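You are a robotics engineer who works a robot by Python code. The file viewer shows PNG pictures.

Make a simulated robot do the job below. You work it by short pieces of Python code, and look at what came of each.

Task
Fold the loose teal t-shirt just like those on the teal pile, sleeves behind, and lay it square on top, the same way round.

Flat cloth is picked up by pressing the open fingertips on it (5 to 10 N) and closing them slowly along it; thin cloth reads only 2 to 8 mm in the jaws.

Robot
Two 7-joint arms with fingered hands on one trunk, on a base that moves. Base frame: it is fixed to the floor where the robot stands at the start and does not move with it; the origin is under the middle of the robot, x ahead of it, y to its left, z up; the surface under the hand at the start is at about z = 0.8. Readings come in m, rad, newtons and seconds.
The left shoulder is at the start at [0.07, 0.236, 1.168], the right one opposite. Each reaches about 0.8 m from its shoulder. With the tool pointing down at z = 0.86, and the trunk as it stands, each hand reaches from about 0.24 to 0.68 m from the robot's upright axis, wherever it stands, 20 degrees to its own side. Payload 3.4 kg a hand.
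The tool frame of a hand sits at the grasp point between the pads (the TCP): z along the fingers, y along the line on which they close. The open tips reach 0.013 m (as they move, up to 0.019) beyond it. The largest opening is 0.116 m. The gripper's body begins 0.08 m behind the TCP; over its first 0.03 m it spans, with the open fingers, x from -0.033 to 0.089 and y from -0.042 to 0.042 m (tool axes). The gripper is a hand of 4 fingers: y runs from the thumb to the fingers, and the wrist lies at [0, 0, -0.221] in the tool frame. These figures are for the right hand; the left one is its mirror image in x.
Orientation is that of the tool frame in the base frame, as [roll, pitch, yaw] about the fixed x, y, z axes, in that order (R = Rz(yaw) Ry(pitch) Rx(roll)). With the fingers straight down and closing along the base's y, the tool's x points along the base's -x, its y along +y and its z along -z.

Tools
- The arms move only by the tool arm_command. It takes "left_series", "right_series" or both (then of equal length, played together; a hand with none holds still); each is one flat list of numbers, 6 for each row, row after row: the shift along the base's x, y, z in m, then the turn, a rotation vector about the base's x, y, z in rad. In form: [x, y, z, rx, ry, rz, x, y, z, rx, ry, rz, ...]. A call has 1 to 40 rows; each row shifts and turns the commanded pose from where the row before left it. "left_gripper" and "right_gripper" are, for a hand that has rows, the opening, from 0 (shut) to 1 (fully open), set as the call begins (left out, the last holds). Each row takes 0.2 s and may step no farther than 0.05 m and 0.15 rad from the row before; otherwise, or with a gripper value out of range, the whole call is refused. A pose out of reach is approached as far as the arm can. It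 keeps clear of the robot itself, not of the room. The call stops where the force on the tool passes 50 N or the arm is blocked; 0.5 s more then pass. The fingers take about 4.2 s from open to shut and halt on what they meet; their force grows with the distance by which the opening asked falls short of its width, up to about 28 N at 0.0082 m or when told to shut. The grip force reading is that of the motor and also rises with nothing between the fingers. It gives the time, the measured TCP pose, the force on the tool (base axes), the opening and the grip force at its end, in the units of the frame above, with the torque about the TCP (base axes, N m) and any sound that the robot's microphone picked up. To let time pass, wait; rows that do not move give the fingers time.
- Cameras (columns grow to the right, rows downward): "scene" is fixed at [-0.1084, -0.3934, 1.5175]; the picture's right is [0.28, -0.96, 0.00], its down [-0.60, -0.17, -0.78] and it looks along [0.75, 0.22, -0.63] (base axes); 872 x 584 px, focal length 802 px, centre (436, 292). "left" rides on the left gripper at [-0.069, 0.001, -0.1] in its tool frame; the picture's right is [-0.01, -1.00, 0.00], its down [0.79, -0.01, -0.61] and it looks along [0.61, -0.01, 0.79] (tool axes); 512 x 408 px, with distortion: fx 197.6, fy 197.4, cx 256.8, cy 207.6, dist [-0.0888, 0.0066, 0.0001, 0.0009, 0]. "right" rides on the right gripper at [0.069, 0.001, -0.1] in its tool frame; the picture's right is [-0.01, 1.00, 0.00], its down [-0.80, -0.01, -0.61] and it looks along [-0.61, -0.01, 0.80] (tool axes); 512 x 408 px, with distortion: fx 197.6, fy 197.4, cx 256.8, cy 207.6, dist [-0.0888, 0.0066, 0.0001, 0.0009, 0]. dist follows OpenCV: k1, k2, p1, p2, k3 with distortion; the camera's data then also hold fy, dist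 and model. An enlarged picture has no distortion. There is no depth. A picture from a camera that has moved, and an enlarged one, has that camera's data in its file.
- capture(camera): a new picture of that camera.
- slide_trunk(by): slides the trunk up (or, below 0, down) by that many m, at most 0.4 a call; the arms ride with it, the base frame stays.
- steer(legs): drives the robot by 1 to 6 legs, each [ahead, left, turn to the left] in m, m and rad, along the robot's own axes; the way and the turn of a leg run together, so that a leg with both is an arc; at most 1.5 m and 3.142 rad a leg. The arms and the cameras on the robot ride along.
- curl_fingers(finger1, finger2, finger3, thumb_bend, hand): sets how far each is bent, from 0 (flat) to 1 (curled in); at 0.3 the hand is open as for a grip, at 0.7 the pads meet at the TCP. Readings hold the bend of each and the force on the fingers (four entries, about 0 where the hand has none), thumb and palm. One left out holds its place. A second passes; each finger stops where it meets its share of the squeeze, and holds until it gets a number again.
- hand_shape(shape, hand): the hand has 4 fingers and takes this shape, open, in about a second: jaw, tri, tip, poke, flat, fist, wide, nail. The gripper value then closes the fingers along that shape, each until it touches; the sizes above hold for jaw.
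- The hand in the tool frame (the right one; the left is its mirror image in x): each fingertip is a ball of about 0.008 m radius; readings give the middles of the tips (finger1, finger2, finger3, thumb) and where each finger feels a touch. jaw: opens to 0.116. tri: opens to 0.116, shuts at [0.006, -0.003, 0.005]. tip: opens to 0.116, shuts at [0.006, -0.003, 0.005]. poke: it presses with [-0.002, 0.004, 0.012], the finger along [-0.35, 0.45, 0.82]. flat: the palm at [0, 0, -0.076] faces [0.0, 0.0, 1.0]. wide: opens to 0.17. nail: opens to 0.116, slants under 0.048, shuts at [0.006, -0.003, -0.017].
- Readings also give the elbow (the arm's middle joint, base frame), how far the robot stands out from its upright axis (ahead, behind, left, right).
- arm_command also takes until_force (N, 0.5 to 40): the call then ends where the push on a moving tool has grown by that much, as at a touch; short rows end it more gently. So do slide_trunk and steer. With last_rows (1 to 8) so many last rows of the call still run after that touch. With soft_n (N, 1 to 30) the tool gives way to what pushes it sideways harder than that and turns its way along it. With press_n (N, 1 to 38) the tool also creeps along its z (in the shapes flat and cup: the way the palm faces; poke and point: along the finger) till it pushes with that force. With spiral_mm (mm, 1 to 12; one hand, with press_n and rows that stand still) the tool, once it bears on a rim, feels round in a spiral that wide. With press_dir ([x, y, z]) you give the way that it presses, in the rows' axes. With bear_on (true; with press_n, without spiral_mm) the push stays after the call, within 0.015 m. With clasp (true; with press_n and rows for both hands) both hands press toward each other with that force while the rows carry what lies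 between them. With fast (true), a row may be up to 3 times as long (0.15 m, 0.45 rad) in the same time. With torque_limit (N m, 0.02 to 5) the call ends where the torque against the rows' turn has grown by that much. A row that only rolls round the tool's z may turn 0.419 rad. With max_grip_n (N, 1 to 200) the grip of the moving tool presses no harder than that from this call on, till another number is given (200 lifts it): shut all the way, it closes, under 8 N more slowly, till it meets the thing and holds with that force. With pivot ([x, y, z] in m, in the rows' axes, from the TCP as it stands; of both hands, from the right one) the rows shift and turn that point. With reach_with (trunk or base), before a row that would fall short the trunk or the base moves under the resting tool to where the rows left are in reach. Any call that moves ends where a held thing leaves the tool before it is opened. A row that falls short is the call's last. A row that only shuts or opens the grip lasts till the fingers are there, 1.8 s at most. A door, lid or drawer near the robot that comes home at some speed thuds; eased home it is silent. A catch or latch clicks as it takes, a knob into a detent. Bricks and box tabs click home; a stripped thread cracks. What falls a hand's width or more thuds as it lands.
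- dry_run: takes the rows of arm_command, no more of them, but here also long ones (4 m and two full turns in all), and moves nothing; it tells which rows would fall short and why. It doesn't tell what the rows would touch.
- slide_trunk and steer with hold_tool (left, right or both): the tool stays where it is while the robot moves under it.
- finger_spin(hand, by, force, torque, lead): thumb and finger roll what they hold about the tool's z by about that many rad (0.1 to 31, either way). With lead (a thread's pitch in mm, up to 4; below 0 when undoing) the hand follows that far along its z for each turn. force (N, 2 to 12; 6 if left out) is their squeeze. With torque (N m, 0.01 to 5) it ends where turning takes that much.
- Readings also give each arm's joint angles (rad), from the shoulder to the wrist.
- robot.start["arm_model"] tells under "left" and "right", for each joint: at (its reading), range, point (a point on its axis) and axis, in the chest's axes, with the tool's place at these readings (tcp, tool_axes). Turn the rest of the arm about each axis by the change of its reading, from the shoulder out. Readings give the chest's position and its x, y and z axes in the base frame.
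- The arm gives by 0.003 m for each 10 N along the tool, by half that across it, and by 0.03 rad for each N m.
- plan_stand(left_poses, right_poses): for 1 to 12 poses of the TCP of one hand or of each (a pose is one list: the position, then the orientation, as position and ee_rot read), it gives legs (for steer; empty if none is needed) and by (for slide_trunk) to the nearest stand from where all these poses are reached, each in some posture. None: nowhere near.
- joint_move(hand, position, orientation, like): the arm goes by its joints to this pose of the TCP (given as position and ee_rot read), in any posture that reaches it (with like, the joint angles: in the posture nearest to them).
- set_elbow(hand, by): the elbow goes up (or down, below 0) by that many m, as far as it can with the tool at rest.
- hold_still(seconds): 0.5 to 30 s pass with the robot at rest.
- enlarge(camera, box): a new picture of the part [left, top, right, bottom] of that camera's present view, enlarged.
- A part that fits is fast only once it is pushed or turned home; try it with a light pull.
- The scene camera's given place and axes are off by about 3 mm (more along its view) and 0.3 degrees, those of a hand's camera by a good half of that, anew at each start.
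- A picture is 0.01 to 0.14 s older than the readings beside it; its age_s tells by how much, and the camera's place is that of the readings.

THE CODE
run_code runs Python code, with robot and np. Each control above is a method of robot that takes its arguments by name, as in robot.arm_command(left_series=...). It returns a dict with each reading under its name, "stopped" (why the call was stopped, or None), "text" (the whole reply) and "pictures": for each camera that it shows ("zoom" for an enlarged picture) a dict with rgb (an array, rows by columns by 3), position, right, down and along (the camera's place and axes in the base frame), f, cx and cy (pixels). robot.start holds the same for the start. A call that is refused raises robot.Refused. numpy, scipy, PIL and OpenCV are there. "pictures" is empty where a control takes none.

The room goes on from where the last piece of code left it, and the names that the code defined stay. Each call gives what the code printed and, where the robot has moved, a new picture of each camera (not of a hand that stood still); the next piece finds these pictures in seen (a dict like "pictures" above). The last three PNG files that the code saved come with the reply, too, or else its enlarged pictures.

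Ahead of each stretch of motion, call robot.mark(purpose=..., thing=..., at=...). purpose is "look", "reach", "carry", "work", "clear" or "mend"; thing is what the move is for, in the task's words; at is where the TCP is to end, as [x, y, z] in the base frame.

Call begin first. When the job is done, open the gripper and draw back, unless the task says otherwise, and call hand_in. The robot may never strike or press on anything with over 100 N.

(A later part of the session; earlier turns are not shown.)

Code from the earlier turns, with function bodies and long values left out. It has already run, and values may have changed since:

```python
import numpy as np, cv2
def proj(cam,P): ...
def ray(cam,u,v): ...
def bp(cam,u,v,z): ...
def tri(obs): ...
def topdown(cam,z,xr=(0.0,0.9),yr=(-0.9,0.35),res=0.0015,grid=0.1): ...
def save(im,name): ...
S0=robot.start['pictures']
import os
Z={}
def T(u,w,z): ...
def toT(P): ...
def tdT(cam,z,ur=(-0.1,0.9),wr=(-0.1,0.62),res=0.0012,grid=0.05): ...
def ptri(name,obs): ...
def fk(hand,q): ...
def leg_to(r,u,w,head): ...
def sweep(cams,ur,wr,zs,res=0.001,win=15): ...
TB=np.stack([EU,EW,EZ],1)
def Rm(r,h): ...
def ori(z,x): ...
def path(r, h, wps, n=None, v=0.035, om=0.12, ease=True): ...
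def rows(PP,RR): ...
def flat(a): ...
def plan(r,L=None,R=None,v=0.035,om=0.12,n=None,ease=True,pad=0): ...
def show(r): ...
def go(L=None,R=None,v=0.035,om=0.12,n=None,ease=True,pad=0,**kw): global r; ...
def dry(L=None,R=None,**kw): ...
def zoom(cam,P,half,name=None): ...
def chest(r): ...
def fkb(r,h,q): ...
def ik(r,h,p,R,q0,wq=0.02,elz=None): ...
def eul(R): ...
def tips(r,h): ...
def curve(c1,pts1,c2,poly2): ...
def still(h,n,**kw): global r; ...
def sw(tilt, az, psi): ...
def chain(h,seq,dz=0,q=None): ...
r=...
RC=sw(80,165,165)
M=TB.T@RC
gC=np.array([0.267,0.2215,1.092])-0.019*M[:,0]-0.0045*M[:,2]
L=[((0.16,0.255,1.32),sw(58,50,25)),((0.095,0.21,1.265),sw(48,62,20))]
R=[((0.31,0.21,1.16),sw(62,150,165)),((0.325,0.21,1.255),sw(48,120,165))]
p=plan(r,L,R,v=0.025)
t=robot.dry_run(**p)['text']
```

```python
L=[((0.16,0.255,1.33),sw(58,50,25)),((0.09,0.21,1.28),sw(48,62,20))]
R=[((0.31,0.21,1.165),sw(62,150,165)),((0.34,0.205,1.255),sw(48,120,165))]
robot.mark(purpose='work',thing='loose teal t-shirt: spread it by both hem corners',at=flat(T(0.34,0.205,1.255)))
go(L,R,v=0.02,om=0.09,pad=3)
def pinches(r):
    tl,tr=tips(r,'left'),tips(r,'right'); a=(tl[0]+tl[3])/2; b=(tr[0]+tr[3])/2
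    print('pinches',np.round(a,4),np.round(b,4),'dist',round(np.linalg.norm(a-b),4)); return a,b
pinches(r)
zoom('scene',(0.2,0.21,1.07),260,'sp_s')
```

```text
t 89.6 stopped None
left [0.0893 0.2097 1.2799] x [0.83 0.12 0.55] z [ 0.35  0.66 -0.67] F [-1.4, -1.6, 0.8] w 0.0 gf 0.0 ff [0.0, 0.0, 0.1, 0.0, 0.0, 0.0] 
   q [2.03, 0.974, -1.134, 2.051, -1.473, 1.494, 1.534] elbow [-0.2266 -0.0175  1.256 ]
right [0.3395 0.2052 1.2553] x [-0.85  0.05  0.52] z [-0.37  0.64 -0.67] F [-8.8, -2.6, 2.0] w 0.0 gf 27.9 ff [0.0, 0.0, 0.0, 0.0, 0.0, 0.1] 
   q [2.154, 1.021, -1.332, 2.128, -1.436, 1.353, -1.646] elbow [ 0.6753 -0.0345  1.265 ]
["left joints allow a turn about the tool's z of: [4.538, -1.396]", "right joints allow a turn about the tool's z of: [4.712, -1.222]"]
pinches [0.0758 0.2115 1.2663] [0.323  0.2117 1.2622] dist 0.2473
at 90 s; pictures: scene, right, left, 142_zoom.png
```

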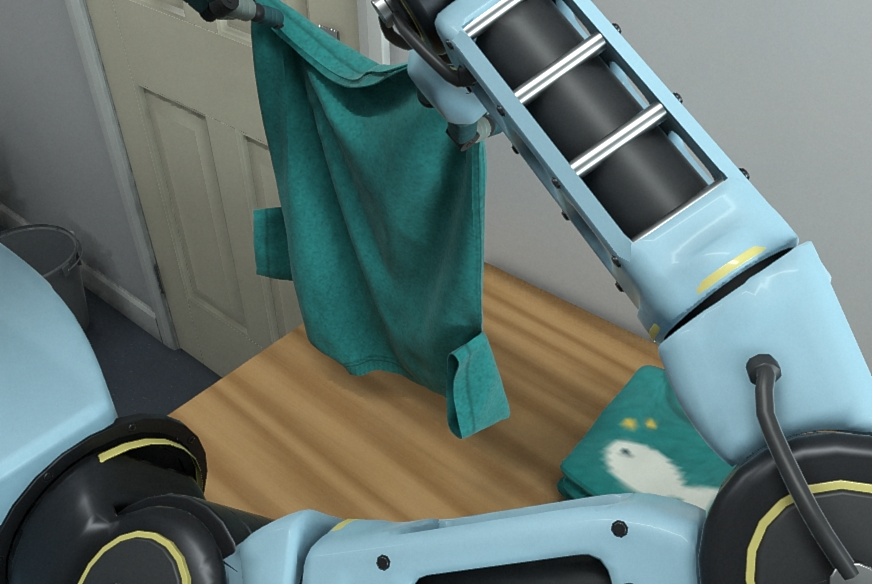

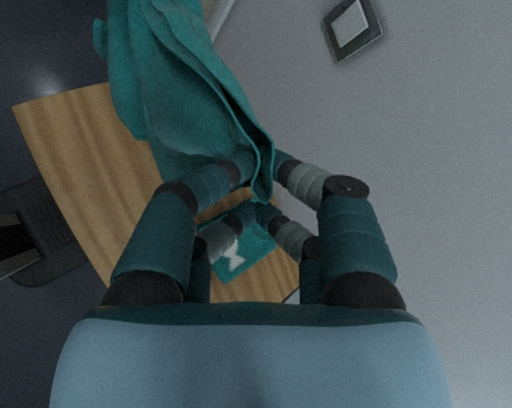

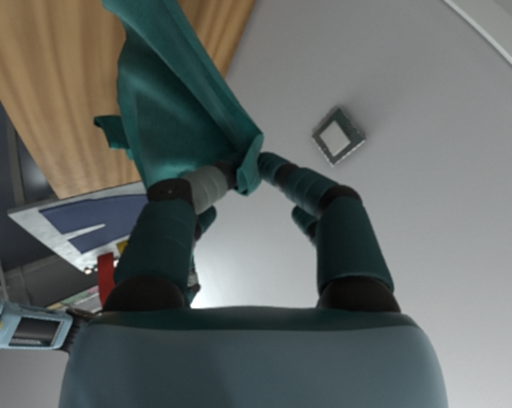

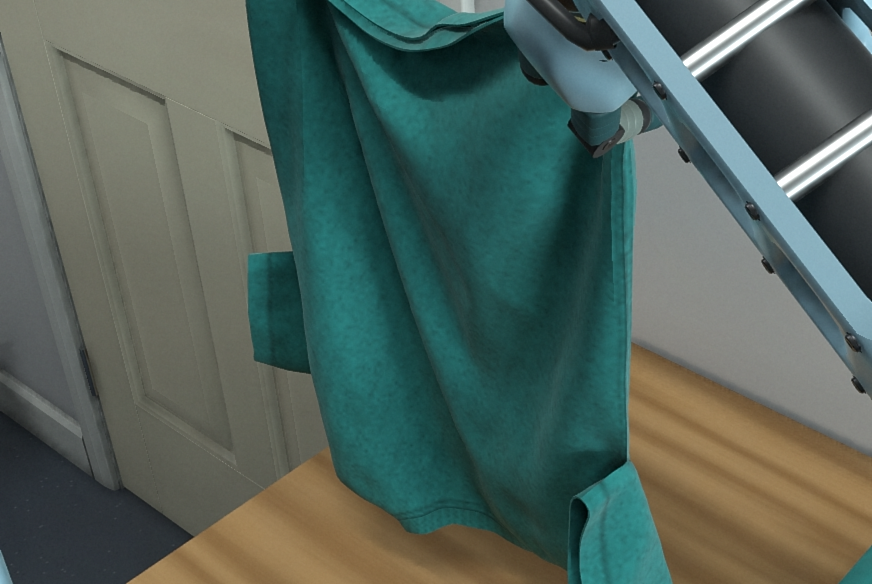

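```python
go(L=[((0.08,0.20,1.275),None)],R=[((0.355,0.195,1.255),None)],v=0.01,pad=3)
pinches(r)
zoom('scene',(0.2,0.21,1.05),290,'sp_s')
Z['sp_l']=robot.enlarge(camera='left', box=[60,0,290,200])['pictures']['zoom']
Z['sp_r']=robot.enlarge(camera='right', box=[60,0,290,200])['pictures']['zoom']
```

```text
t 94.8 stopped None
left [0.0804 0.1999 1.2753] x [0.83 0.12 0.55] z [ 0.35  0.66 -0.67] F [-1.8, -0.8, 0.9] w 0.0 gf 0.2 ff [0.1, 0.0, 0.1, 0.0, 0.1, 0.0] 
   q [2.023, 1.023, -1.117, 2.094, -1.452, 1.496, 1.534] elbow [-0.2355 -0.0269  1.251 ]
right [0.3546 0.1954 1.255 ] x [-0.85  0.05  0.52] z [-0.37  0.65 -0.67] F [-8.2, -2.4, 2.8] w 0.0 gf 28.2 ff [0.0, 0.0, 0.0, 0.0, 0.0, 0.1] 
   q [2.152, 1.086, -1.309, 2.162, -1.405, 1.365, -1.672] elbow [ 0.6863 -0.0471  1.257 ]
["left joints allow a turn about the tool's z of: [4.538, -1.396]", "right joints allow a turn about the tool's z of: [4.712, -1.222]"]
pinches [0.0668 0.2017 1.2617] [0.3381 0.2019 1.262 ] dist 0.2713
at 95 s; pictures: scene, right, left, 146_zoom.png, 147_zoom.png, 148_zoom.png
```

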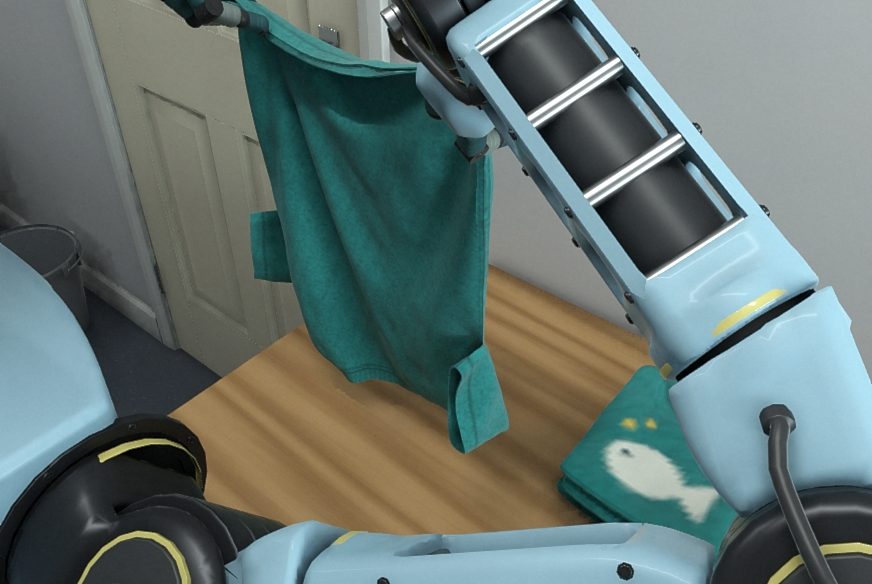

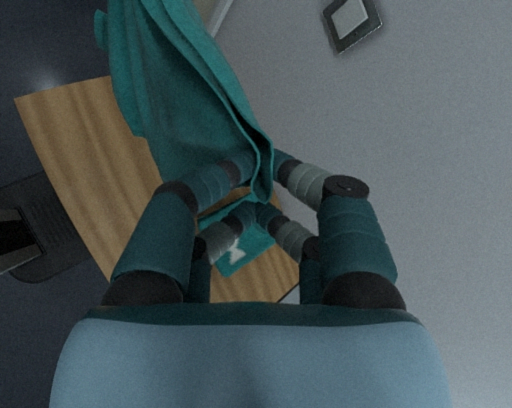

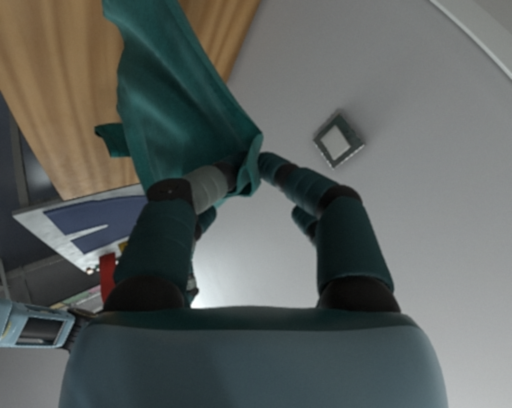

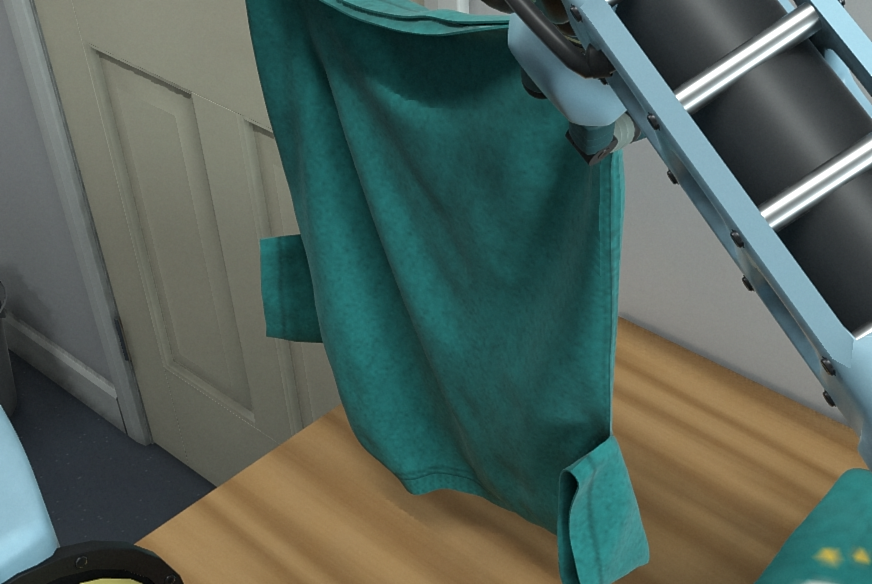

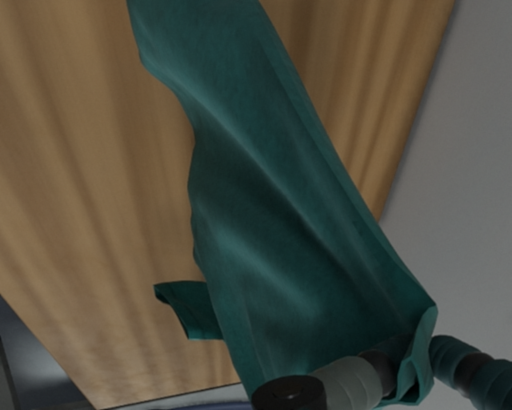

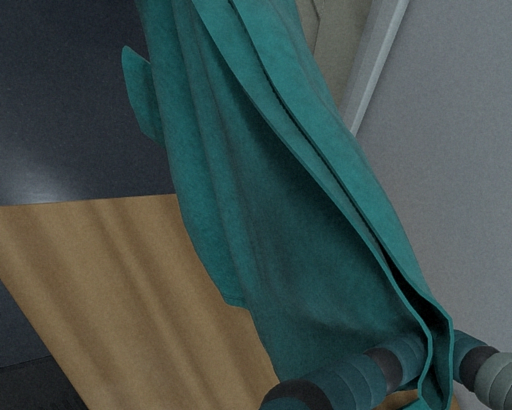

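```python
ptri('Lsleeve up',[(Z['sp_s'],261,240),(Z['sp_r'],125,46)])
ptri('Lsleeve lo',[(Z['sp_s'],266,336),(Z['sp_r'],143,132)])
ptri('Rsleeve up',[(Z['sp_s'],565,470),(Z['sp_l'],187,337)])
ptri('Rsleeve lo',[(seen['scene'],467,453),(Z['sp_l'],155,286)])
ptri('collar tip',[(Z['sp_s'],413,493),(Z['sp_r'],226,303)])
ptri('collar tip',[(Z['sp_s'],413,493),(Z['sp_l'],195,140)])
print('hem');curve(Z['sp_s'],[(330,15),(380,28),(430,35),(470,32),(505,28)],Z['sp_r'],[(192,0),(230,70),(290,150),(350,225),(400,290),(428,335)])
```

```text
Lsleeve up base [0.5608 0.018  1.0245] table [0.0254 0.1998 1.0245] [array([-1.1, -0.8]), array([1.3, 1.9])]
Lsleeve lo base [0.557  0.025  0.9346] table [0.0204 0.1935 0.9346] [array([-0., -0.]), array([0. , 0.1])]
Rsleeve up base [ 0.3951 -0.2622  1.0142] table [0.3484 0.1607 1.0142] [array([-1.7,  1.5]), array([1.4, 0.6])]
Rsleeve lo base [ 0.3809 -0.2789  0.9157] table [0.3694 0.1545 0.9157] [array([-2.7,  2. ]), array([3.3, 1.4])]
collar tip base [ 0.4963 -0.1176  0.8581] table [0.1754 0.1952 0.8581] [array([0.7, 0.1]), array([-0.4, -0.2])]
collar tip base [ 0.4907 -0.14    0.8881] table [0.1981 0.1992 0.8881] [array([ 23.7, -17.4]), array([-28.2, -18.8])]
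hem
(330, 15) [0.1839 0.1782 1.2382] [array([29.2, 18. ]), array([-62.3, -98.8])]
(380, 28) [0.2052 0.1802 1.243 ] [array([8. , 5.9]), array([-16.3, -28.7])]
(430, 35) [0.2388 0.1791 1.2522] [array([0.1, 0. ]), array([-0.1,  0. ])]
(470, 32) [0.2649 0.1825 1.2601] [array([0.2, 0. ]), array([-0.3, -0.2])]
(505, 28) [0.2861 0.1855 1.2671] [array([-0.2, -0. ]), array([0.4, 0.4])]
at 95 s; pictures: none, as the robot has not moved
```

```python
offL=np.array([-0.0185,0,0.0045]); offR=np.array([0.0192,0,0.0045])
def tcpfor(p,R,off): return np.array(p)-TB.T@R@off
uc=0.21; hw=0.139
def both(seq):
    L=[];R=[]
    for w,z,tilt,az,psi in seq:
        RL=sw(tilt,az,psi); RR=sw(tilt,180-az,180-psi)
        L.append((tcpfor((uc-hw,w,z),RL,offL),RL)); R.append((tcpfor((uc+hw,w,z),RR,offR),RR))
    return L,R
for seq in [[(0.11,1.25,42,50,12),(0.02,1.225,40,35,5)],[(0.11,1.25,42,50,12),(0.02,1.225,50,25,5)],[(0.11,1.25,42,50,12),(0.02,1.225,30,60,5)]]:
    L,R=both(seq+[(0.05,1.18,40,40,5),(0.2,1.04,36,60,5),(0.40,0.86,30,80,5),(0.44,0.825,28,85,5)])
    p=plan(r,L,R,v=0.03); t=robot.dry_run(**p)['text']; print(len(p['left_series'])//6,[l for l in t.split('\n') if 'fingertips' not in l])
```

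```text
31 ['left hand would fall short: row 11, 12, 13 (row 11: joint 4 at its end (1 is at the shoulder); short by 0.019 m and 0.017 rad; another posture of the arm reaches the last pose; with reach_with the robot looks for a place from which the rows are in reach)', 'right hand would fall short: row 10, 11, 12, 13 (row 10: joint 4 at its end (1 is at the shoulder); short by 0.02 m and 0.017 rad; another posture of the arm reaches the last pose; with reach_with the robot looks for a place from which the rows are in reach)']
32 ['left hand would fall short: row 11, 12, 13, 15 (row 11: joint 4 at its end (1 is at the shoulder); short by 0.006 m and 0.017 rad; another posture of the arm reaches the last pose; with reach_with the robot looks for a place from which the rows are in reach)', 'right hand would fall short: row 9, 10, 11, 12, 13 (row 9: joint 4 at its end (1 is at the shoulder); short by 0.008 m and 0.017 rad; another posture of the arm reaches the last pose; with reach_with the robot looks for a place from which the rows are in reach)']
32 ['left hand would fall short: row 12, 13, 14 (row 12: joint 4 at its end (1 is at the shoulder); short by 0.023 m and 0.017 rad; another posture of the arm reaches the last pose; with reach_with the robot looks for a place from which the rows are in reach)', 'right hand would fall short: row 11, 12, 13, 14 (row 11: joint 4 at its end (1 is at the shoulder); short by 0.02 m and 0.07 rad; another posture of the arm reaches the last pose; with reach_with the robot looks for a place from which the rows are in reach)']
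at 95 s; pictures: scene
```

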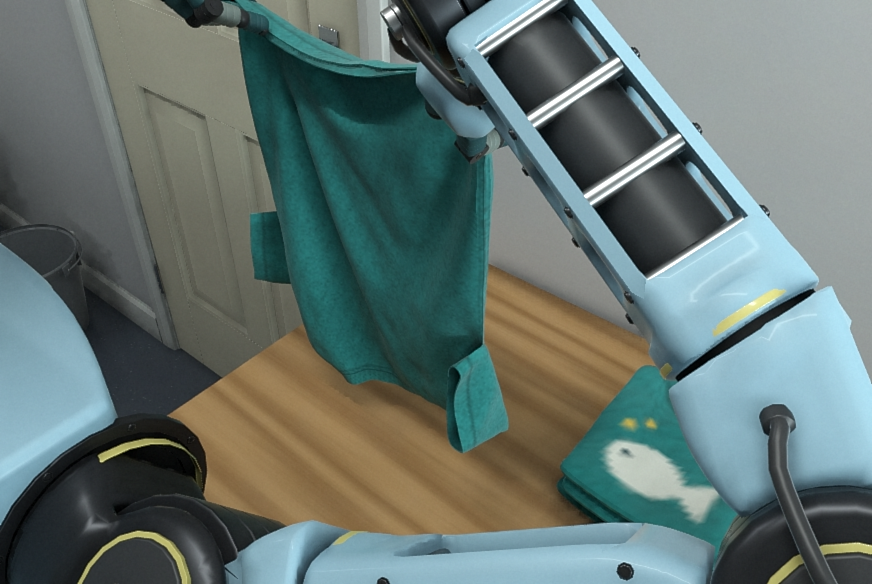

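```python
for seq in [[(0.11,1.25,48,35,12),(0.02,1.225,50,8,5),(0.05,1.18,50,8,5),(0.2,1.04,42,30,5)],[(0.11,1.25,48,35,12),(0.025,1.225,48,12,5),(0.055,1.18,48,10,5),(0.2,1.04,40,30,5)]]:
    L,R=both(seq+[(0.40,0.86,30,72,5),(0.44,0.825,28,85,5)])
    p=plan(r,L,R,v=0.028); t=robot.dry_run(**p)['text']; print(len(p['left_series'])//6,t)
```

```text
33 every row is in reach
left fingertips at the last pose, as now bent (base frame): [[0.758, -0.118, 0.82], [0.721, -0.146, 0.811], [0.779, -0.164, 0.843], [0.768, -0.122, 0.827]]
right fingertips at the last pose, as now bent (base frame): [[0.657, -0.38, 0.827], [0.636, -0.412, 0.823], [0.629, -0.407, 0.819], [0.647, -0.375, 0.822]]
33 every row is in reach
left fingertips at the last pose, as now bent (base frame): [[0.758, -0.118, 0.821], [0.721, -0.146, 0.812], [0.779, -0.164, 0.843], [0.768, -0.122, 0.828]]
right fingertips at the last pose, as now bent (base frame): [[0.657, -0.38, 0.828], [0.636, -0.412, 0.824], [0.629, -0.407, 0.819], [0.647, -0.375, 0.823]]
at 95 s; pictures: scene
```

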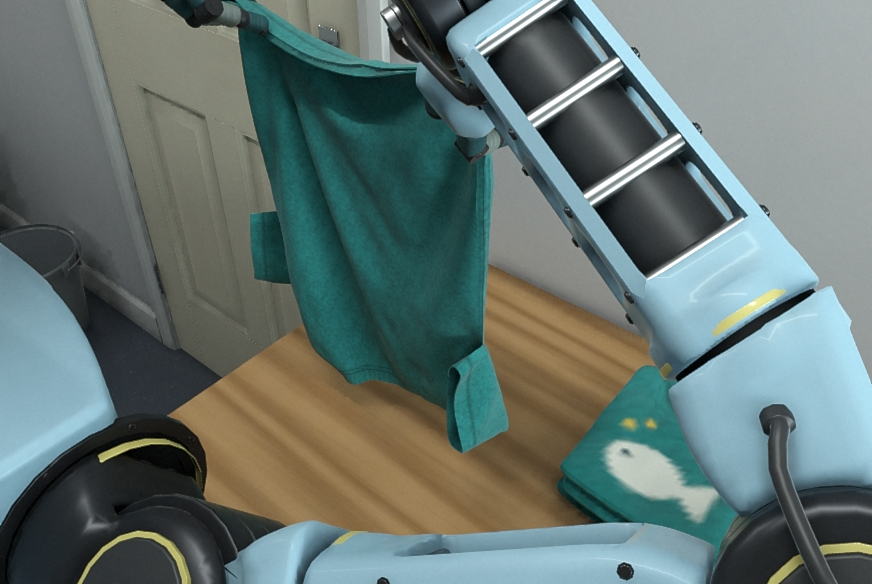

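```python
L,R=both([(0.11,1.25,48,35,12),(0.02,1.228,50,8,5)])
p1=plan(r,L,R,v=0.022,pad=2)
rr=dict(r)
for h,W in (('left',L),('right',R)): rr[h+'_position']=T(*W[-1][0]); rr[h+'_ee_rot']=eul(W[-1][1])
L2,R2=both([(0.058,1.185,50,8,5),(0.21,1.04,42,30,5)])
p2=plan(rr,L2,R2,v=0.028)
p={k:p1[k]+p2[k] for k in p1}
t=robot.dry_run(**p)['text']; print(len(p['left_series'])//6,t.split('\n')[0])
if t.startswith('every'):
    robot.mark(purpose='work',thing='loose teal t-shirt: lay it flat, face down',at=flat(T(0.37,0.44,0.83)))
    r=robot.arm_command(**p); show(r); pinches(r)
```

```text
25 every row is in reach
t 101.2 stopped None
left [0.0827 0.2079 1.0546] x [ 0.79 -0.03  0.61] z [ 0.58  0.34 -0.74] F [-1.7, -1.5, 0.7] w 0.0 gf 0.1 ff [0.1, 0.0, 0.0, 0.0, 0.0, 0.0] 
   q [1.494, 1.293, -1.309, 2.231, -1.393, 1.002, 1.016] elbow [-0.2712 -0.0677  1.168 ]
right [0.3679 0.2088 1.0317] x [-0.79 -0.03  0.61] z [-0.58  0.33 -0.74] F [-7.5, -2.0, 2.8] w 0.0 gf 28.0 ff [0.0, 0.1, 0.1, 0.1, 0.0, 0.1] 
   q [1.707, 1.33, -1.616, 2.225, -1.353, 0.897, -2.21] elbow [ 0.7161 -0.0777  1.18  ]
["left joints allow a turn about the tool's z of: [4.014, -1.92]", "right joints allow a turn about the tool's z of: [5.236, -0.698]"]
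pinches [0.071  0.2104 1.0395] [0.3506 0.2134 1.0393] dist 0.2795
at 101 s; pictures: scene, right, left
```

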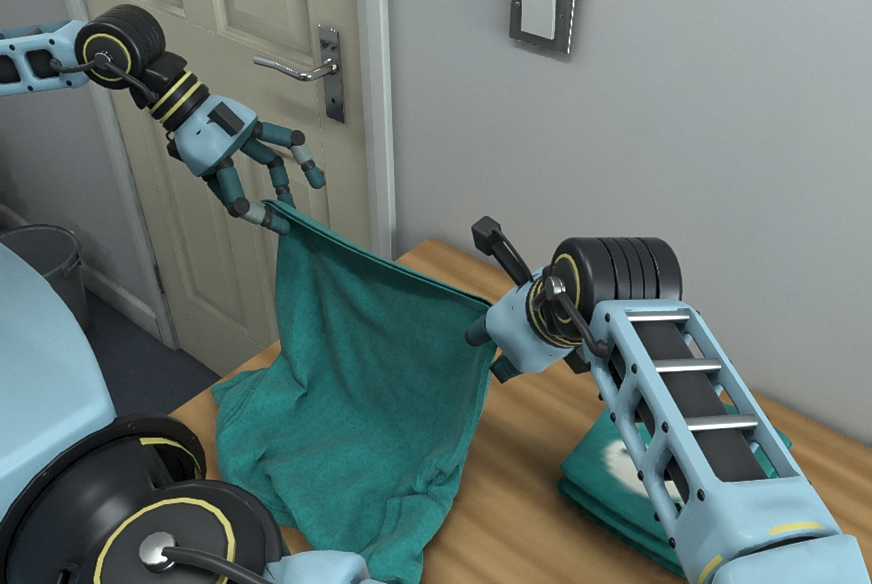

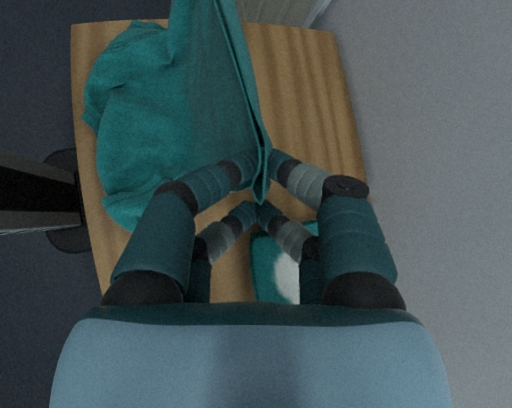

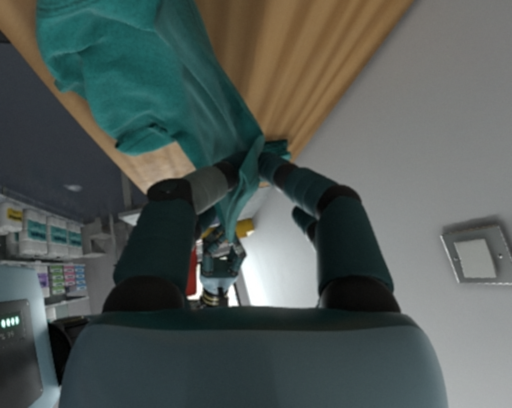

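```python
hw=0.138
L,R=both([(0.32,0.935,35,55,5),(0.405,0.858,30,75,5),(0.435,0.83,28,85,5)])
t=robot.dry_run(**plan(r,L,R,v=0.026))['text']; print(t.split('\n')[0])
if t.startswith('every'):
    go(L,R,v=0.026); pinches(r)
    save(tdT(robot.capture(camera='scene')['pictures']['scene'],0.805,(-0.1,0.65),(-0.05,0.55),0.001),'a.png')
```

```text
every row is in reach
t 105.5 stopped None
left [0.0902 0.4339 0.8353] x [0.99 0.07 0.08] z [ 0.04  0.47 -0.88] F [-1.9, -0.5, 0.3] w 0.0 gf 0.0 ff [0.0, 0.1, 0.0, 0.0, 0.0, 0.0] 
   q [1.342, 0.386, -1.641, 1.086, -2.035, 0.96, 0.955] elbow [-0.0914  0.0876  1.107 ]
right [0.3669 0.4317 0.8326] x [-0.99  0.07  0.08] z [-0.04  0.47 -0.88] F [-8.2, -3.9, 3.8] w 0.0 gf 27.4 ff [0.0, 0.1, 0.0, 0.0, 0.0, 0.0] 
   q [1.452, 0.412, -1.85, 1.119, -1.906, 0.859, -2.138] elbow [0.5413 0.0891 1.13  ]
["left joints allow a turn about the tool's z of: [4.014, -2.443]", "right joints allow a turn about the tool's z of: [5.585, -0.873]"]
pinches [0.072  0.4352 0.8292] [0.3489 0.4388 0.8304] dist 0.2769
at 105 s; pictures: scene, right, left, a.png
```

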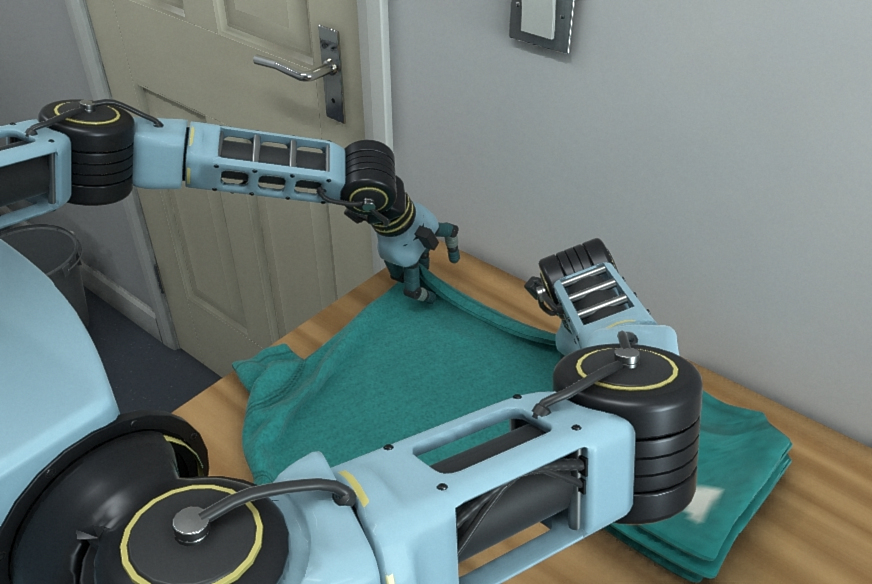

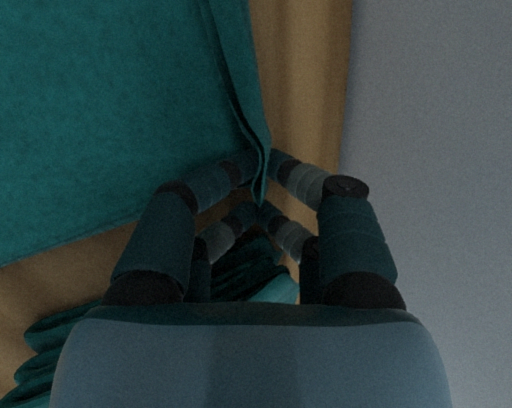

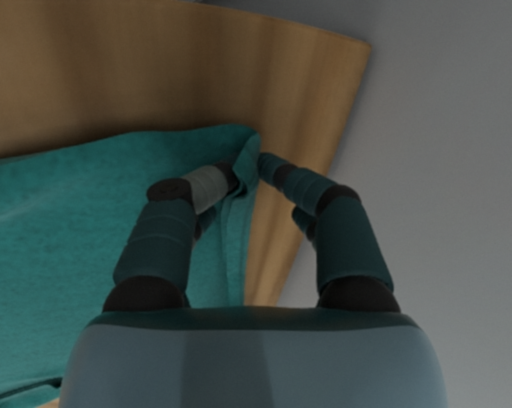

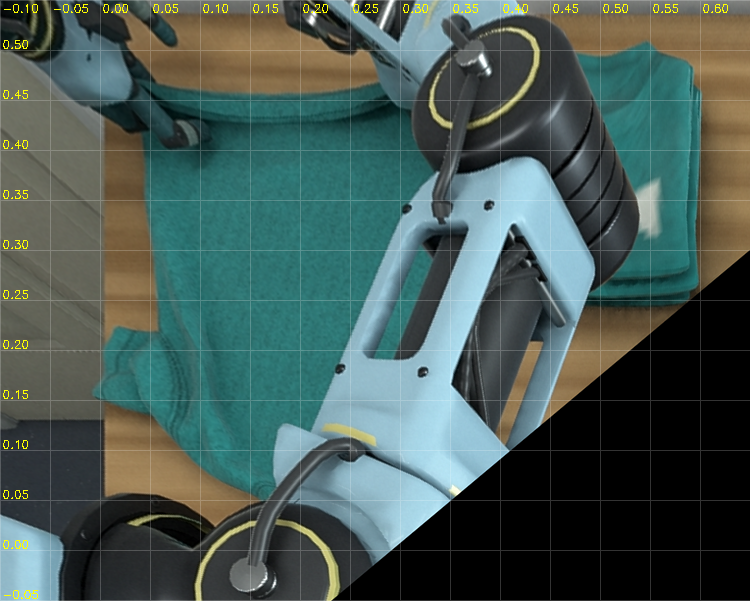

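```python
def cur(h): return toT(r[h+'_position'])
def seqplan(segs):
    # segs: list of dict(L=,R=, other plan args); joined into one call
    rr=dict(r); out={}
    for s in segs:
        p=plan(rr,**s)
        n=len(list(p.values())[0])
        for h,k in (('left','L'),('right','R')):
            if any(t.get(k) for t in segs): out.setdefault(h+'_series',[]).extend(p.get(h+'_series',[0.0]*n))
            if s.get(k):
                rr[h+'_position']=T(*s[k][-1][0]); Rl=[R for _,R in s[k] if R is not None]
                if Rl: rr[h+'_ee_rot']=eul(Rl[-1])
    return out
def run(p,check=True,**kw):
    global r
    t=robot.dry_run(**p)['text'] if check else 'every'
    if not t.startswith('every'):
        print('NOT RUN',t); return None
    print('rows',len(list(p.values())[0])//6)
    r=robot.arm_command(**p,**kw); show(r); return r
l,rt=cur('left'),cur('right')
p=seqplan([dict(L=[(l+[0,0.012,0.002],None)],R=[(rt+[0,0.012,0.0],None)],n=5,ease=False),
           dict(L=[(l+[0,0.014,0.05],None),((0.08,0.38,0.98),sw(26,88,-30)),((0.07,0.27,1.07),sw(20,90,-90))],
                R=[(rt+[0,0.014,0.05],None),((0.37,0.38,0.98),sw(26,92,145)),((0.37,0.27,1.07),sw(20,90,90))],v=0.03)])
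robot.mark(purpose='clear',thing='hem of the loose teal t-shirt',at=flat(T(0.37,0.27,1.07)))
run(p,left_gripper=0.35,right_gripper=0.35)
def views(z=0.805,ur=(-0.1,0.62),wr=(-0.03,0.52),res=0.0009,cams=('left','right')):
    out={}
    for c in cams:
        out[c]=robot.capture(camera=c)['pictures'][c]; save(tdT(out[c],z,ur,wr,res),'td_%s.png'%c)
    return out
V=views()
```

```text
rows 24
t 111.0 stopped None
left [0.0699 0.2706 1.0703] x [-0.   -0.94 -0.34] z [ 0.    0.34 -0.94] F [1.4, 0.4, 0.4] w 0.0409 gf 0.0 ff [0.0, 0.1, 0.0, 0.0, 0.0, 0.0] 
   q [1.845, 0.784, -1.543, 1.881, -1.628, 1.559, -0.476] elbow [-0.188   0.0365  1.228 ]
right [0.37   0.2703 1.0697] x [0.   0.94 0.34] z [ 0.    0.34 -0.94] F [-10.0, -3.8, 4.4] w 0.0422 gf 0.1 ff [0.0, 0.0, 0.0, 0.1, 0.1, 0.0] 
   q [1.881, 0.773, -1.588, 1.88, -1.613, 1.539, -0.464] elbow [0.6273 0.0351 1.235 ]
["left joints allow a turn about the tool's z of: [2.443, -3.491]", "right joints allow a turn about the tool's z of: [3.491, -2.443]"]
at 111 s; pictures: scene, right, left, td_left.png, td_right.png
```

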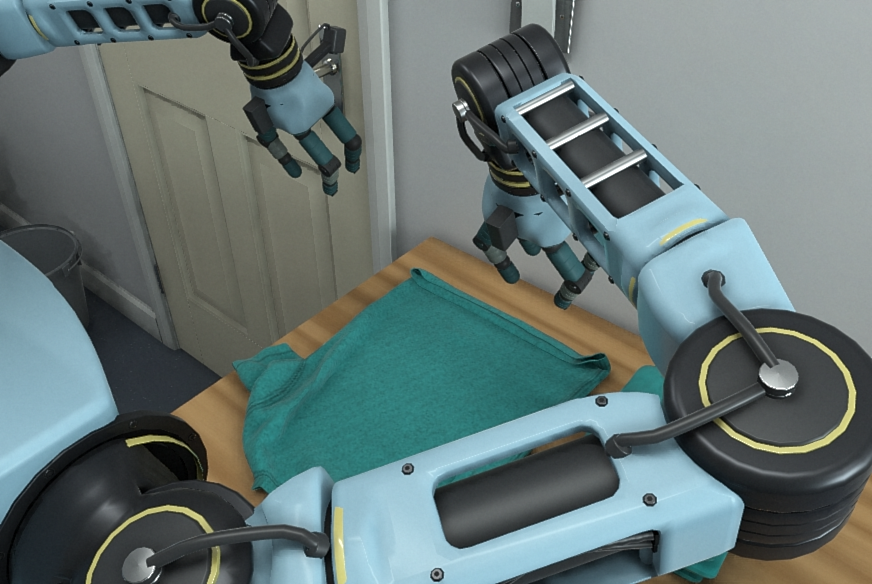

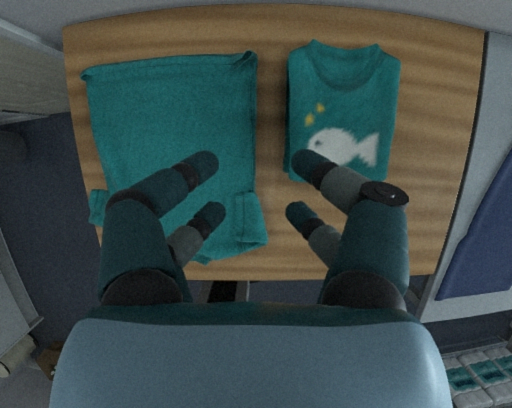

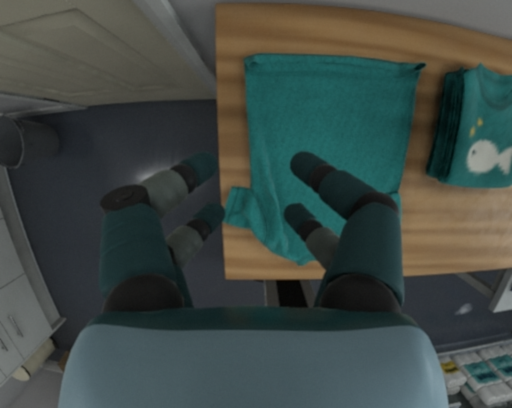

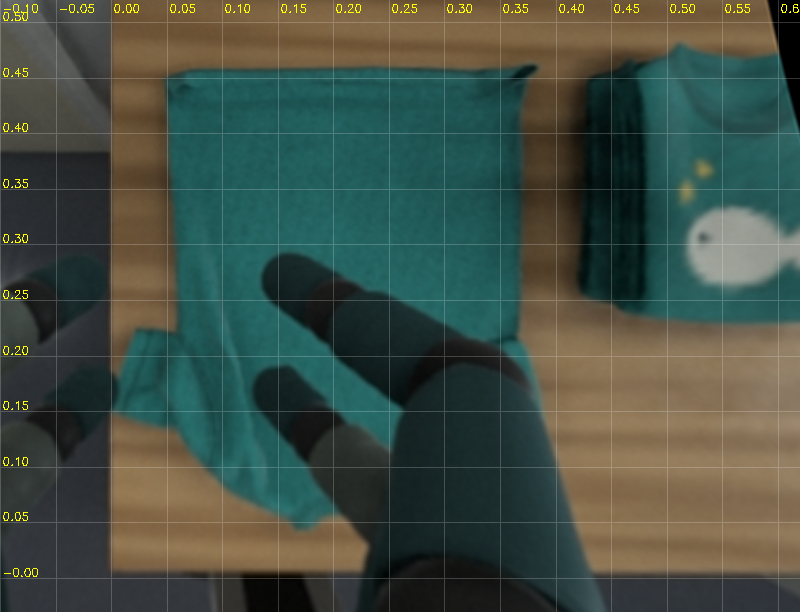

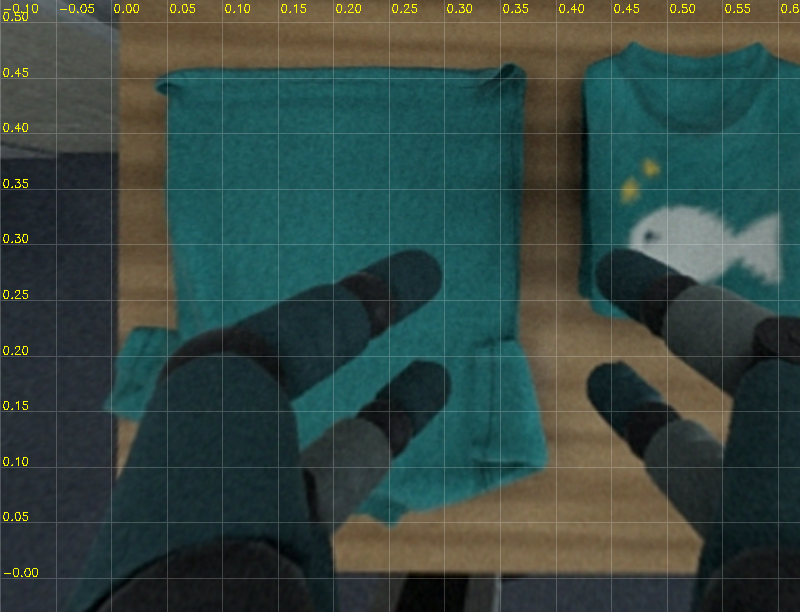

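```python
zoom('left',(0.08,0.15,0.81),65,'ls_l'); zoom('right',(0.32,0.14,0.81),65,'rs_r'); zoom('scene',(0.07,0.15,0.81),110,'ls_s')
```

```text
at 111 s; pictures: 170_zoom.png, 172_zoom.png, 174_zoom.png
```

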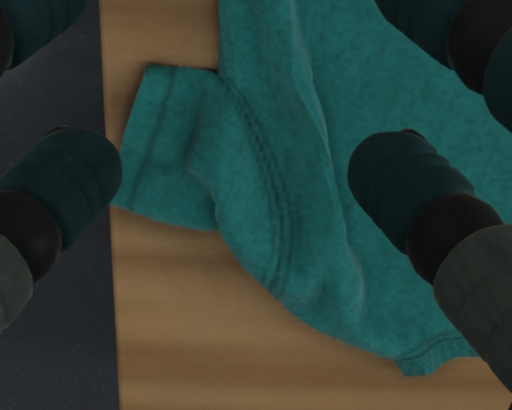

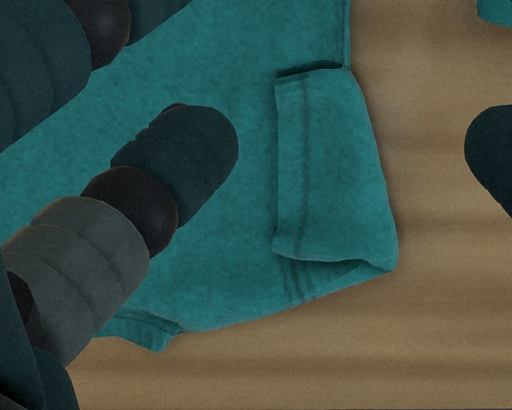

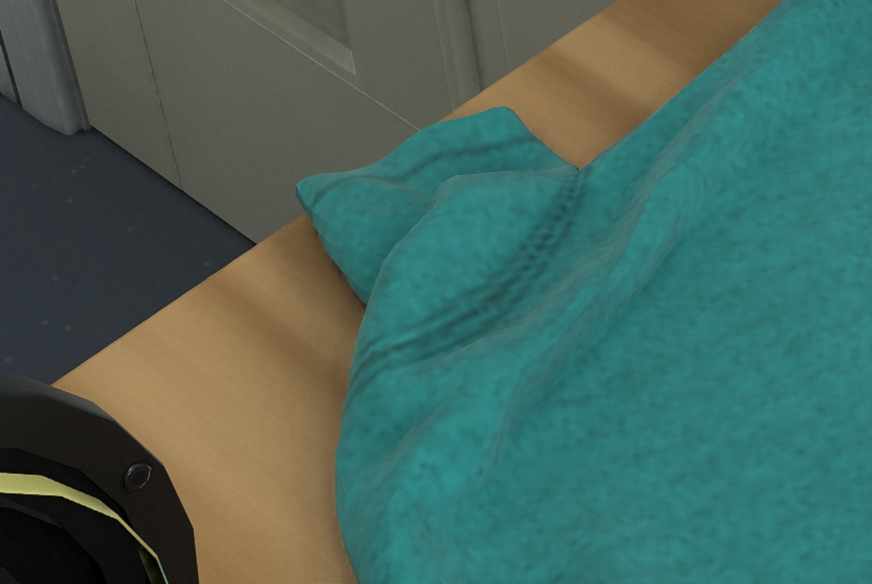

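```python
zoom('left',(0.07,0.44,0.81),45,'lh_l'); zoom('right',(0.35,0.44,0.81),45,'rh_r'); zoom('scene',(0.2,0.44,0.81),125,'h_s')
```

```text
at 111 s; pictures: 176_zoom.png, 178_zoom.png, 180_zoom.png
```

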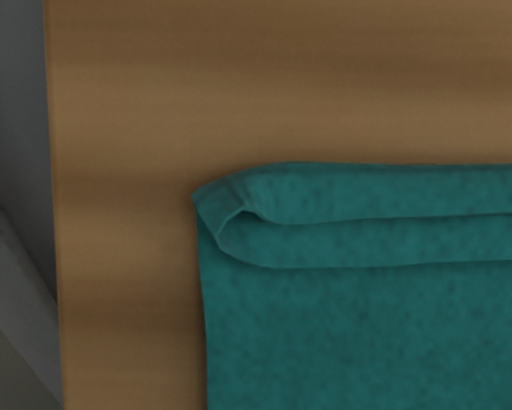

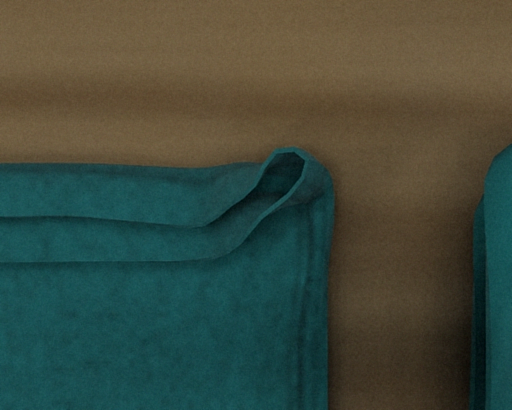

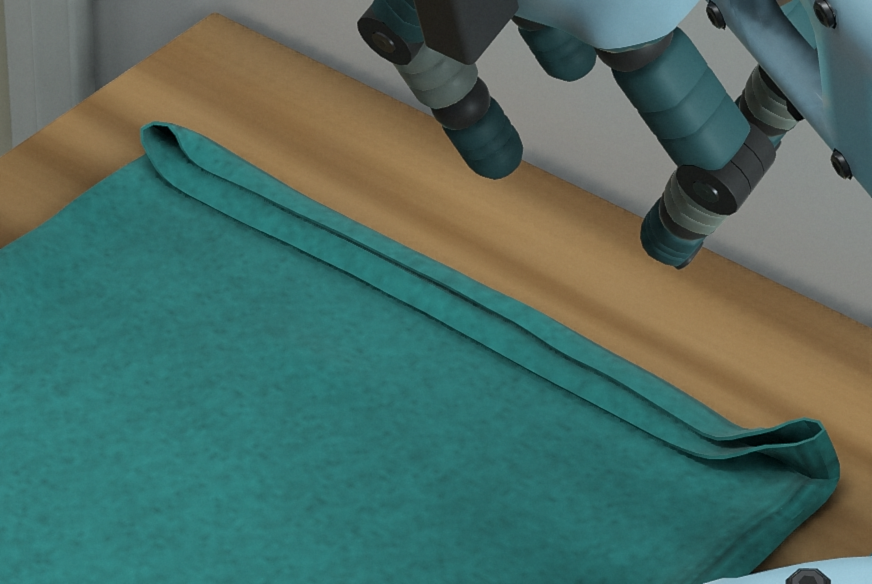

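```python
zoom('left',(0.35,0.44,0.815),30,'rh_l'); zoom('right',(0.06,0.44,0.815),30,'lh_r'); zoom('scene',(0.06,0.44,0.815),45,'lh_s')
print(os.listdir('pics')[:8])
# table foot seen earlier by the left camera
camL=dict(S0['left']); Rl=RL_=ori((0.55,0.45,-0.7),(0.7,-0.7,0)); R0=Rm(robot.start,'left'); D=Rl@R0.T
for k in ['right','down','along']: camL[k]=D@S0['left'][k]
camL['position']=T(0.0193,0.2185,1.0903)+D@(S0['left']['position']-robot.start['left_position'])
for uv in [(103,20),(150,3),(20,230),(35,158)]: print(toT(bp(camL,*uv,0.03)))
```

```text
['011_zoom.png', '106_zoom.png', '001_scene.png', '122_zoom.png', '021_right.json', '090_right.png', '014_left.png', '090_scene.png']
[0.0251 0.4988 0.03  ]
[0.1333 0.6878 0.03  ]
[ 0.0531 -0.4798  0.03  ]
[ 0.0224 -0.1264  0.03  ]
at 111 s; pictures: 182_zoom.png, 184_zoom.png, 186_zoom.png
```

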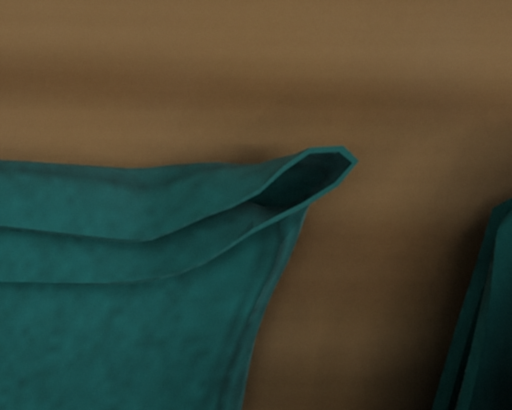

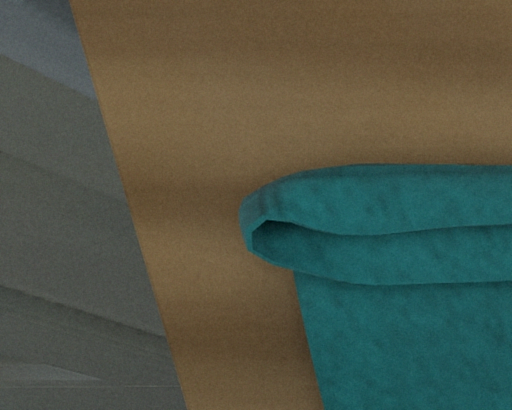

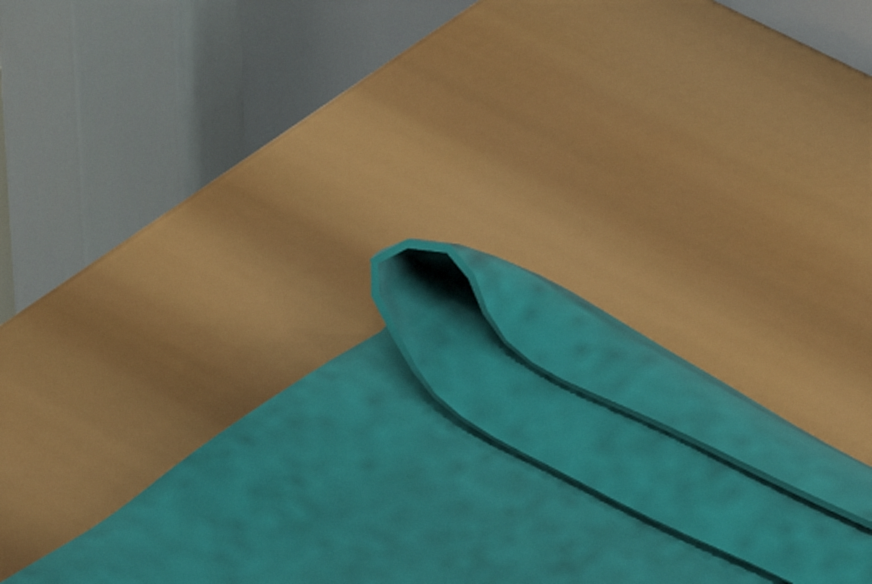

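```python
ptri('L a',[(Z['lh_l'],243,209),(Z['lh_r'],268,220),(Z['lh_s'],412,246)])
ptri('L b',[(Z['lh_l'],217,237),(Z['lh_r'],251,233),(Z['lh_s'],376,263)])
ptri('R a',[(Z['rh_r'],306,158),(Z['rh_l'],355,161)])
ptri('R b',[(Z['rh_r'],281,149),(Z['rh_l'],308,150)])
ptri('R c',[(Z['rh_r'],204,227),(Z['rh_l'],148,240)])
ptri('R d',[(Z['rh_r'],220,260),(Z['rh_l'],175,278)])
ptri('L cuff top',[(Z['ls_l'],111,205),(Z['ls_s'],298,186)])
ptri('L cuff low',[(Z['ls_l'],147,66),(Z['ls_s'],505,107)])
ptri('L armpit',[(Z['ls_l'],218,72),(Z['ls_s'],580,169)])
ptri('L hump',[(Z['ls_l'],190,170),(Z['ls_s'],445,182)])
print(toT(bp(V['left'],217,4,0.798)),toT(bp(V['right'],63,27,0.798)))
```

```text
L a base [ 0.7611 -0.1122  0.8278] table [0.064  0.4355 0.8278] [array([-4.3,  2.6]), array([-10.4,   4.6]), array([27.9,  8.2])]
L b base [ 0.7614 -0.104   0.8231] table [0.0564 0.4325 0.8231] [array([-1.6, -8.2]), array([-1.1, 11.5]), array([11.8,  5.8])]
R a base [ 0.6524 -0.3935  0.8302] table [0.3653 0.4491 0.8302] [array([0. , 1.3]), array([ 0.8, -1.5])]
R b base [ 0.6602 -0.3881  0.8241] table [0.3572 0.4541 0.8241] [array([0. , 1.6]), array([ 0.9, -1.8])]
R c base [ 0.6571 -0.3565  0.8096] table [0.3295 0.4386 0.8096] [array([-0.,  0.]), array([0. , 0.1])]
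R d base [ 0.6445 -0.3571  0.8154] table [0.3352 0.4272 0.8154] [array([-0.1, -1.2]), array([-0.6,  1.6])]
L cuff top base [0.5254 0.0583 0.8137] table [0.0026 0.1512 0.8137] [array([-0.3,  0.4]), array([0.7, 0.2])]
L cuff low base [0.5835 0.0115 0.8087] table [0.0222 0.2232 0.8087] [array([-2.8,  2.8]), array([6. , 0.8])]
L armpit base [ 0.5662 -0.021   0.8051] table [0.0589 0.2204 0.8051] [array([-0.8,  0.8]), array([1.8, 0.1])]
L hump base [0.5301 0.0088 0.8247] table [0.0461 0.1754 0.8247] [array([ 1.3, -1.2]), array([-2.9, -0.5])]
[0.0028 0.5424 0.798 ] [0.0047 0.5424 0.798 ]
at 111 s; pictures: none, as the robot has not moved
```

```python
NL=np.array([0.019,0,0.0045]); NR=np.array([-0.019,0,0.0045])   # near pair (finger2+finger3) with the cameras on the far side
RLh=sw(30,90,-90); RRh=sw(30,90,90)
pl=np.array([0.060,0.437,0.8235]); pr=np.array([0.359,0.449,0.8235])
robot.mark(purpose='reach',thing='flipped hem corners of the loose teal t-shirt',at=flat(T(*tcpfor(pr,RRh,NR))))
r=robot.slide_trunk(by=-0.08); show(r)
L=[(tcpfor(pl+[0,-0.025,0.07],RLh,NL),RLh),(tcpfor(pl+[0,0,0.022],RLh,NL),RLh)]
R=[(tcpfor(pr+[0,-0.025,0.07],RRh,NR),RRh),(tcpfor(pr+[0,0,0.022],RRh,NR),RRh)]
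print(robot.dry_run(**plan(r,L+[(tcpfor(pl,RLh,NL),RLh),(tcpfor((0.057,0.478,0.812),RLh,NL),RLh)],R+[(tcpfor(pr,RRh,NR),RRh),(tcpfor((0.362,0.478,0.812),RRh,NR),RRh)],v=0.03))['text'])
V2=views()
```

```text
t 112.6 stopped None
left [0.0701 0.2697 0.9908] x [-0.   -0.94 -0.34] z [ 0.    0.34 -0.94] F [0.4, 0.5, 1.6] w 0.0409 gf 0.0 ff [0.0, 0.0, 0.1, 0.0, 0.0, 0.0] 
   q [1.857, 0.784, -1.555, 1.881, -1.621, 1.553, -0.475] elbow [-0.1876  0.0356  1.15  ]
right [0.3701 0.2693 0.9903] x [-0.    0.94  0.34] z [ 0.    0.34 -0.94] F [-9.4, -4.3, 4.7] w 0.0422 gf 0.0 ff [0.0, 0.0, 0.0, 0.1, 0.0, 0.0] 
   q [1.892, 0.775, -1.597, 1.881, -1.607, 1.536, -0.464] elbow [0.6277 0.0342 1.156 ]
every row is in reach
left fingertips at the last pose, as now bent (base frame): [[0.845, -0.11, 0.831], [0.814, -0.098, 0.811], [0.792, -0.149, 0.811], [0.822, -0.163, 0.83]]
right fingertips at the last pose, as now bent (base frame): [[0.699, -0.443, 0.831], [0.669, -0.428, 0.812], [0.692, -0.377, 0.811], [0.722, -0.389, 0.83]]
at 113 s; pictures: scene, right, left, td_left.png, td_right.png
```

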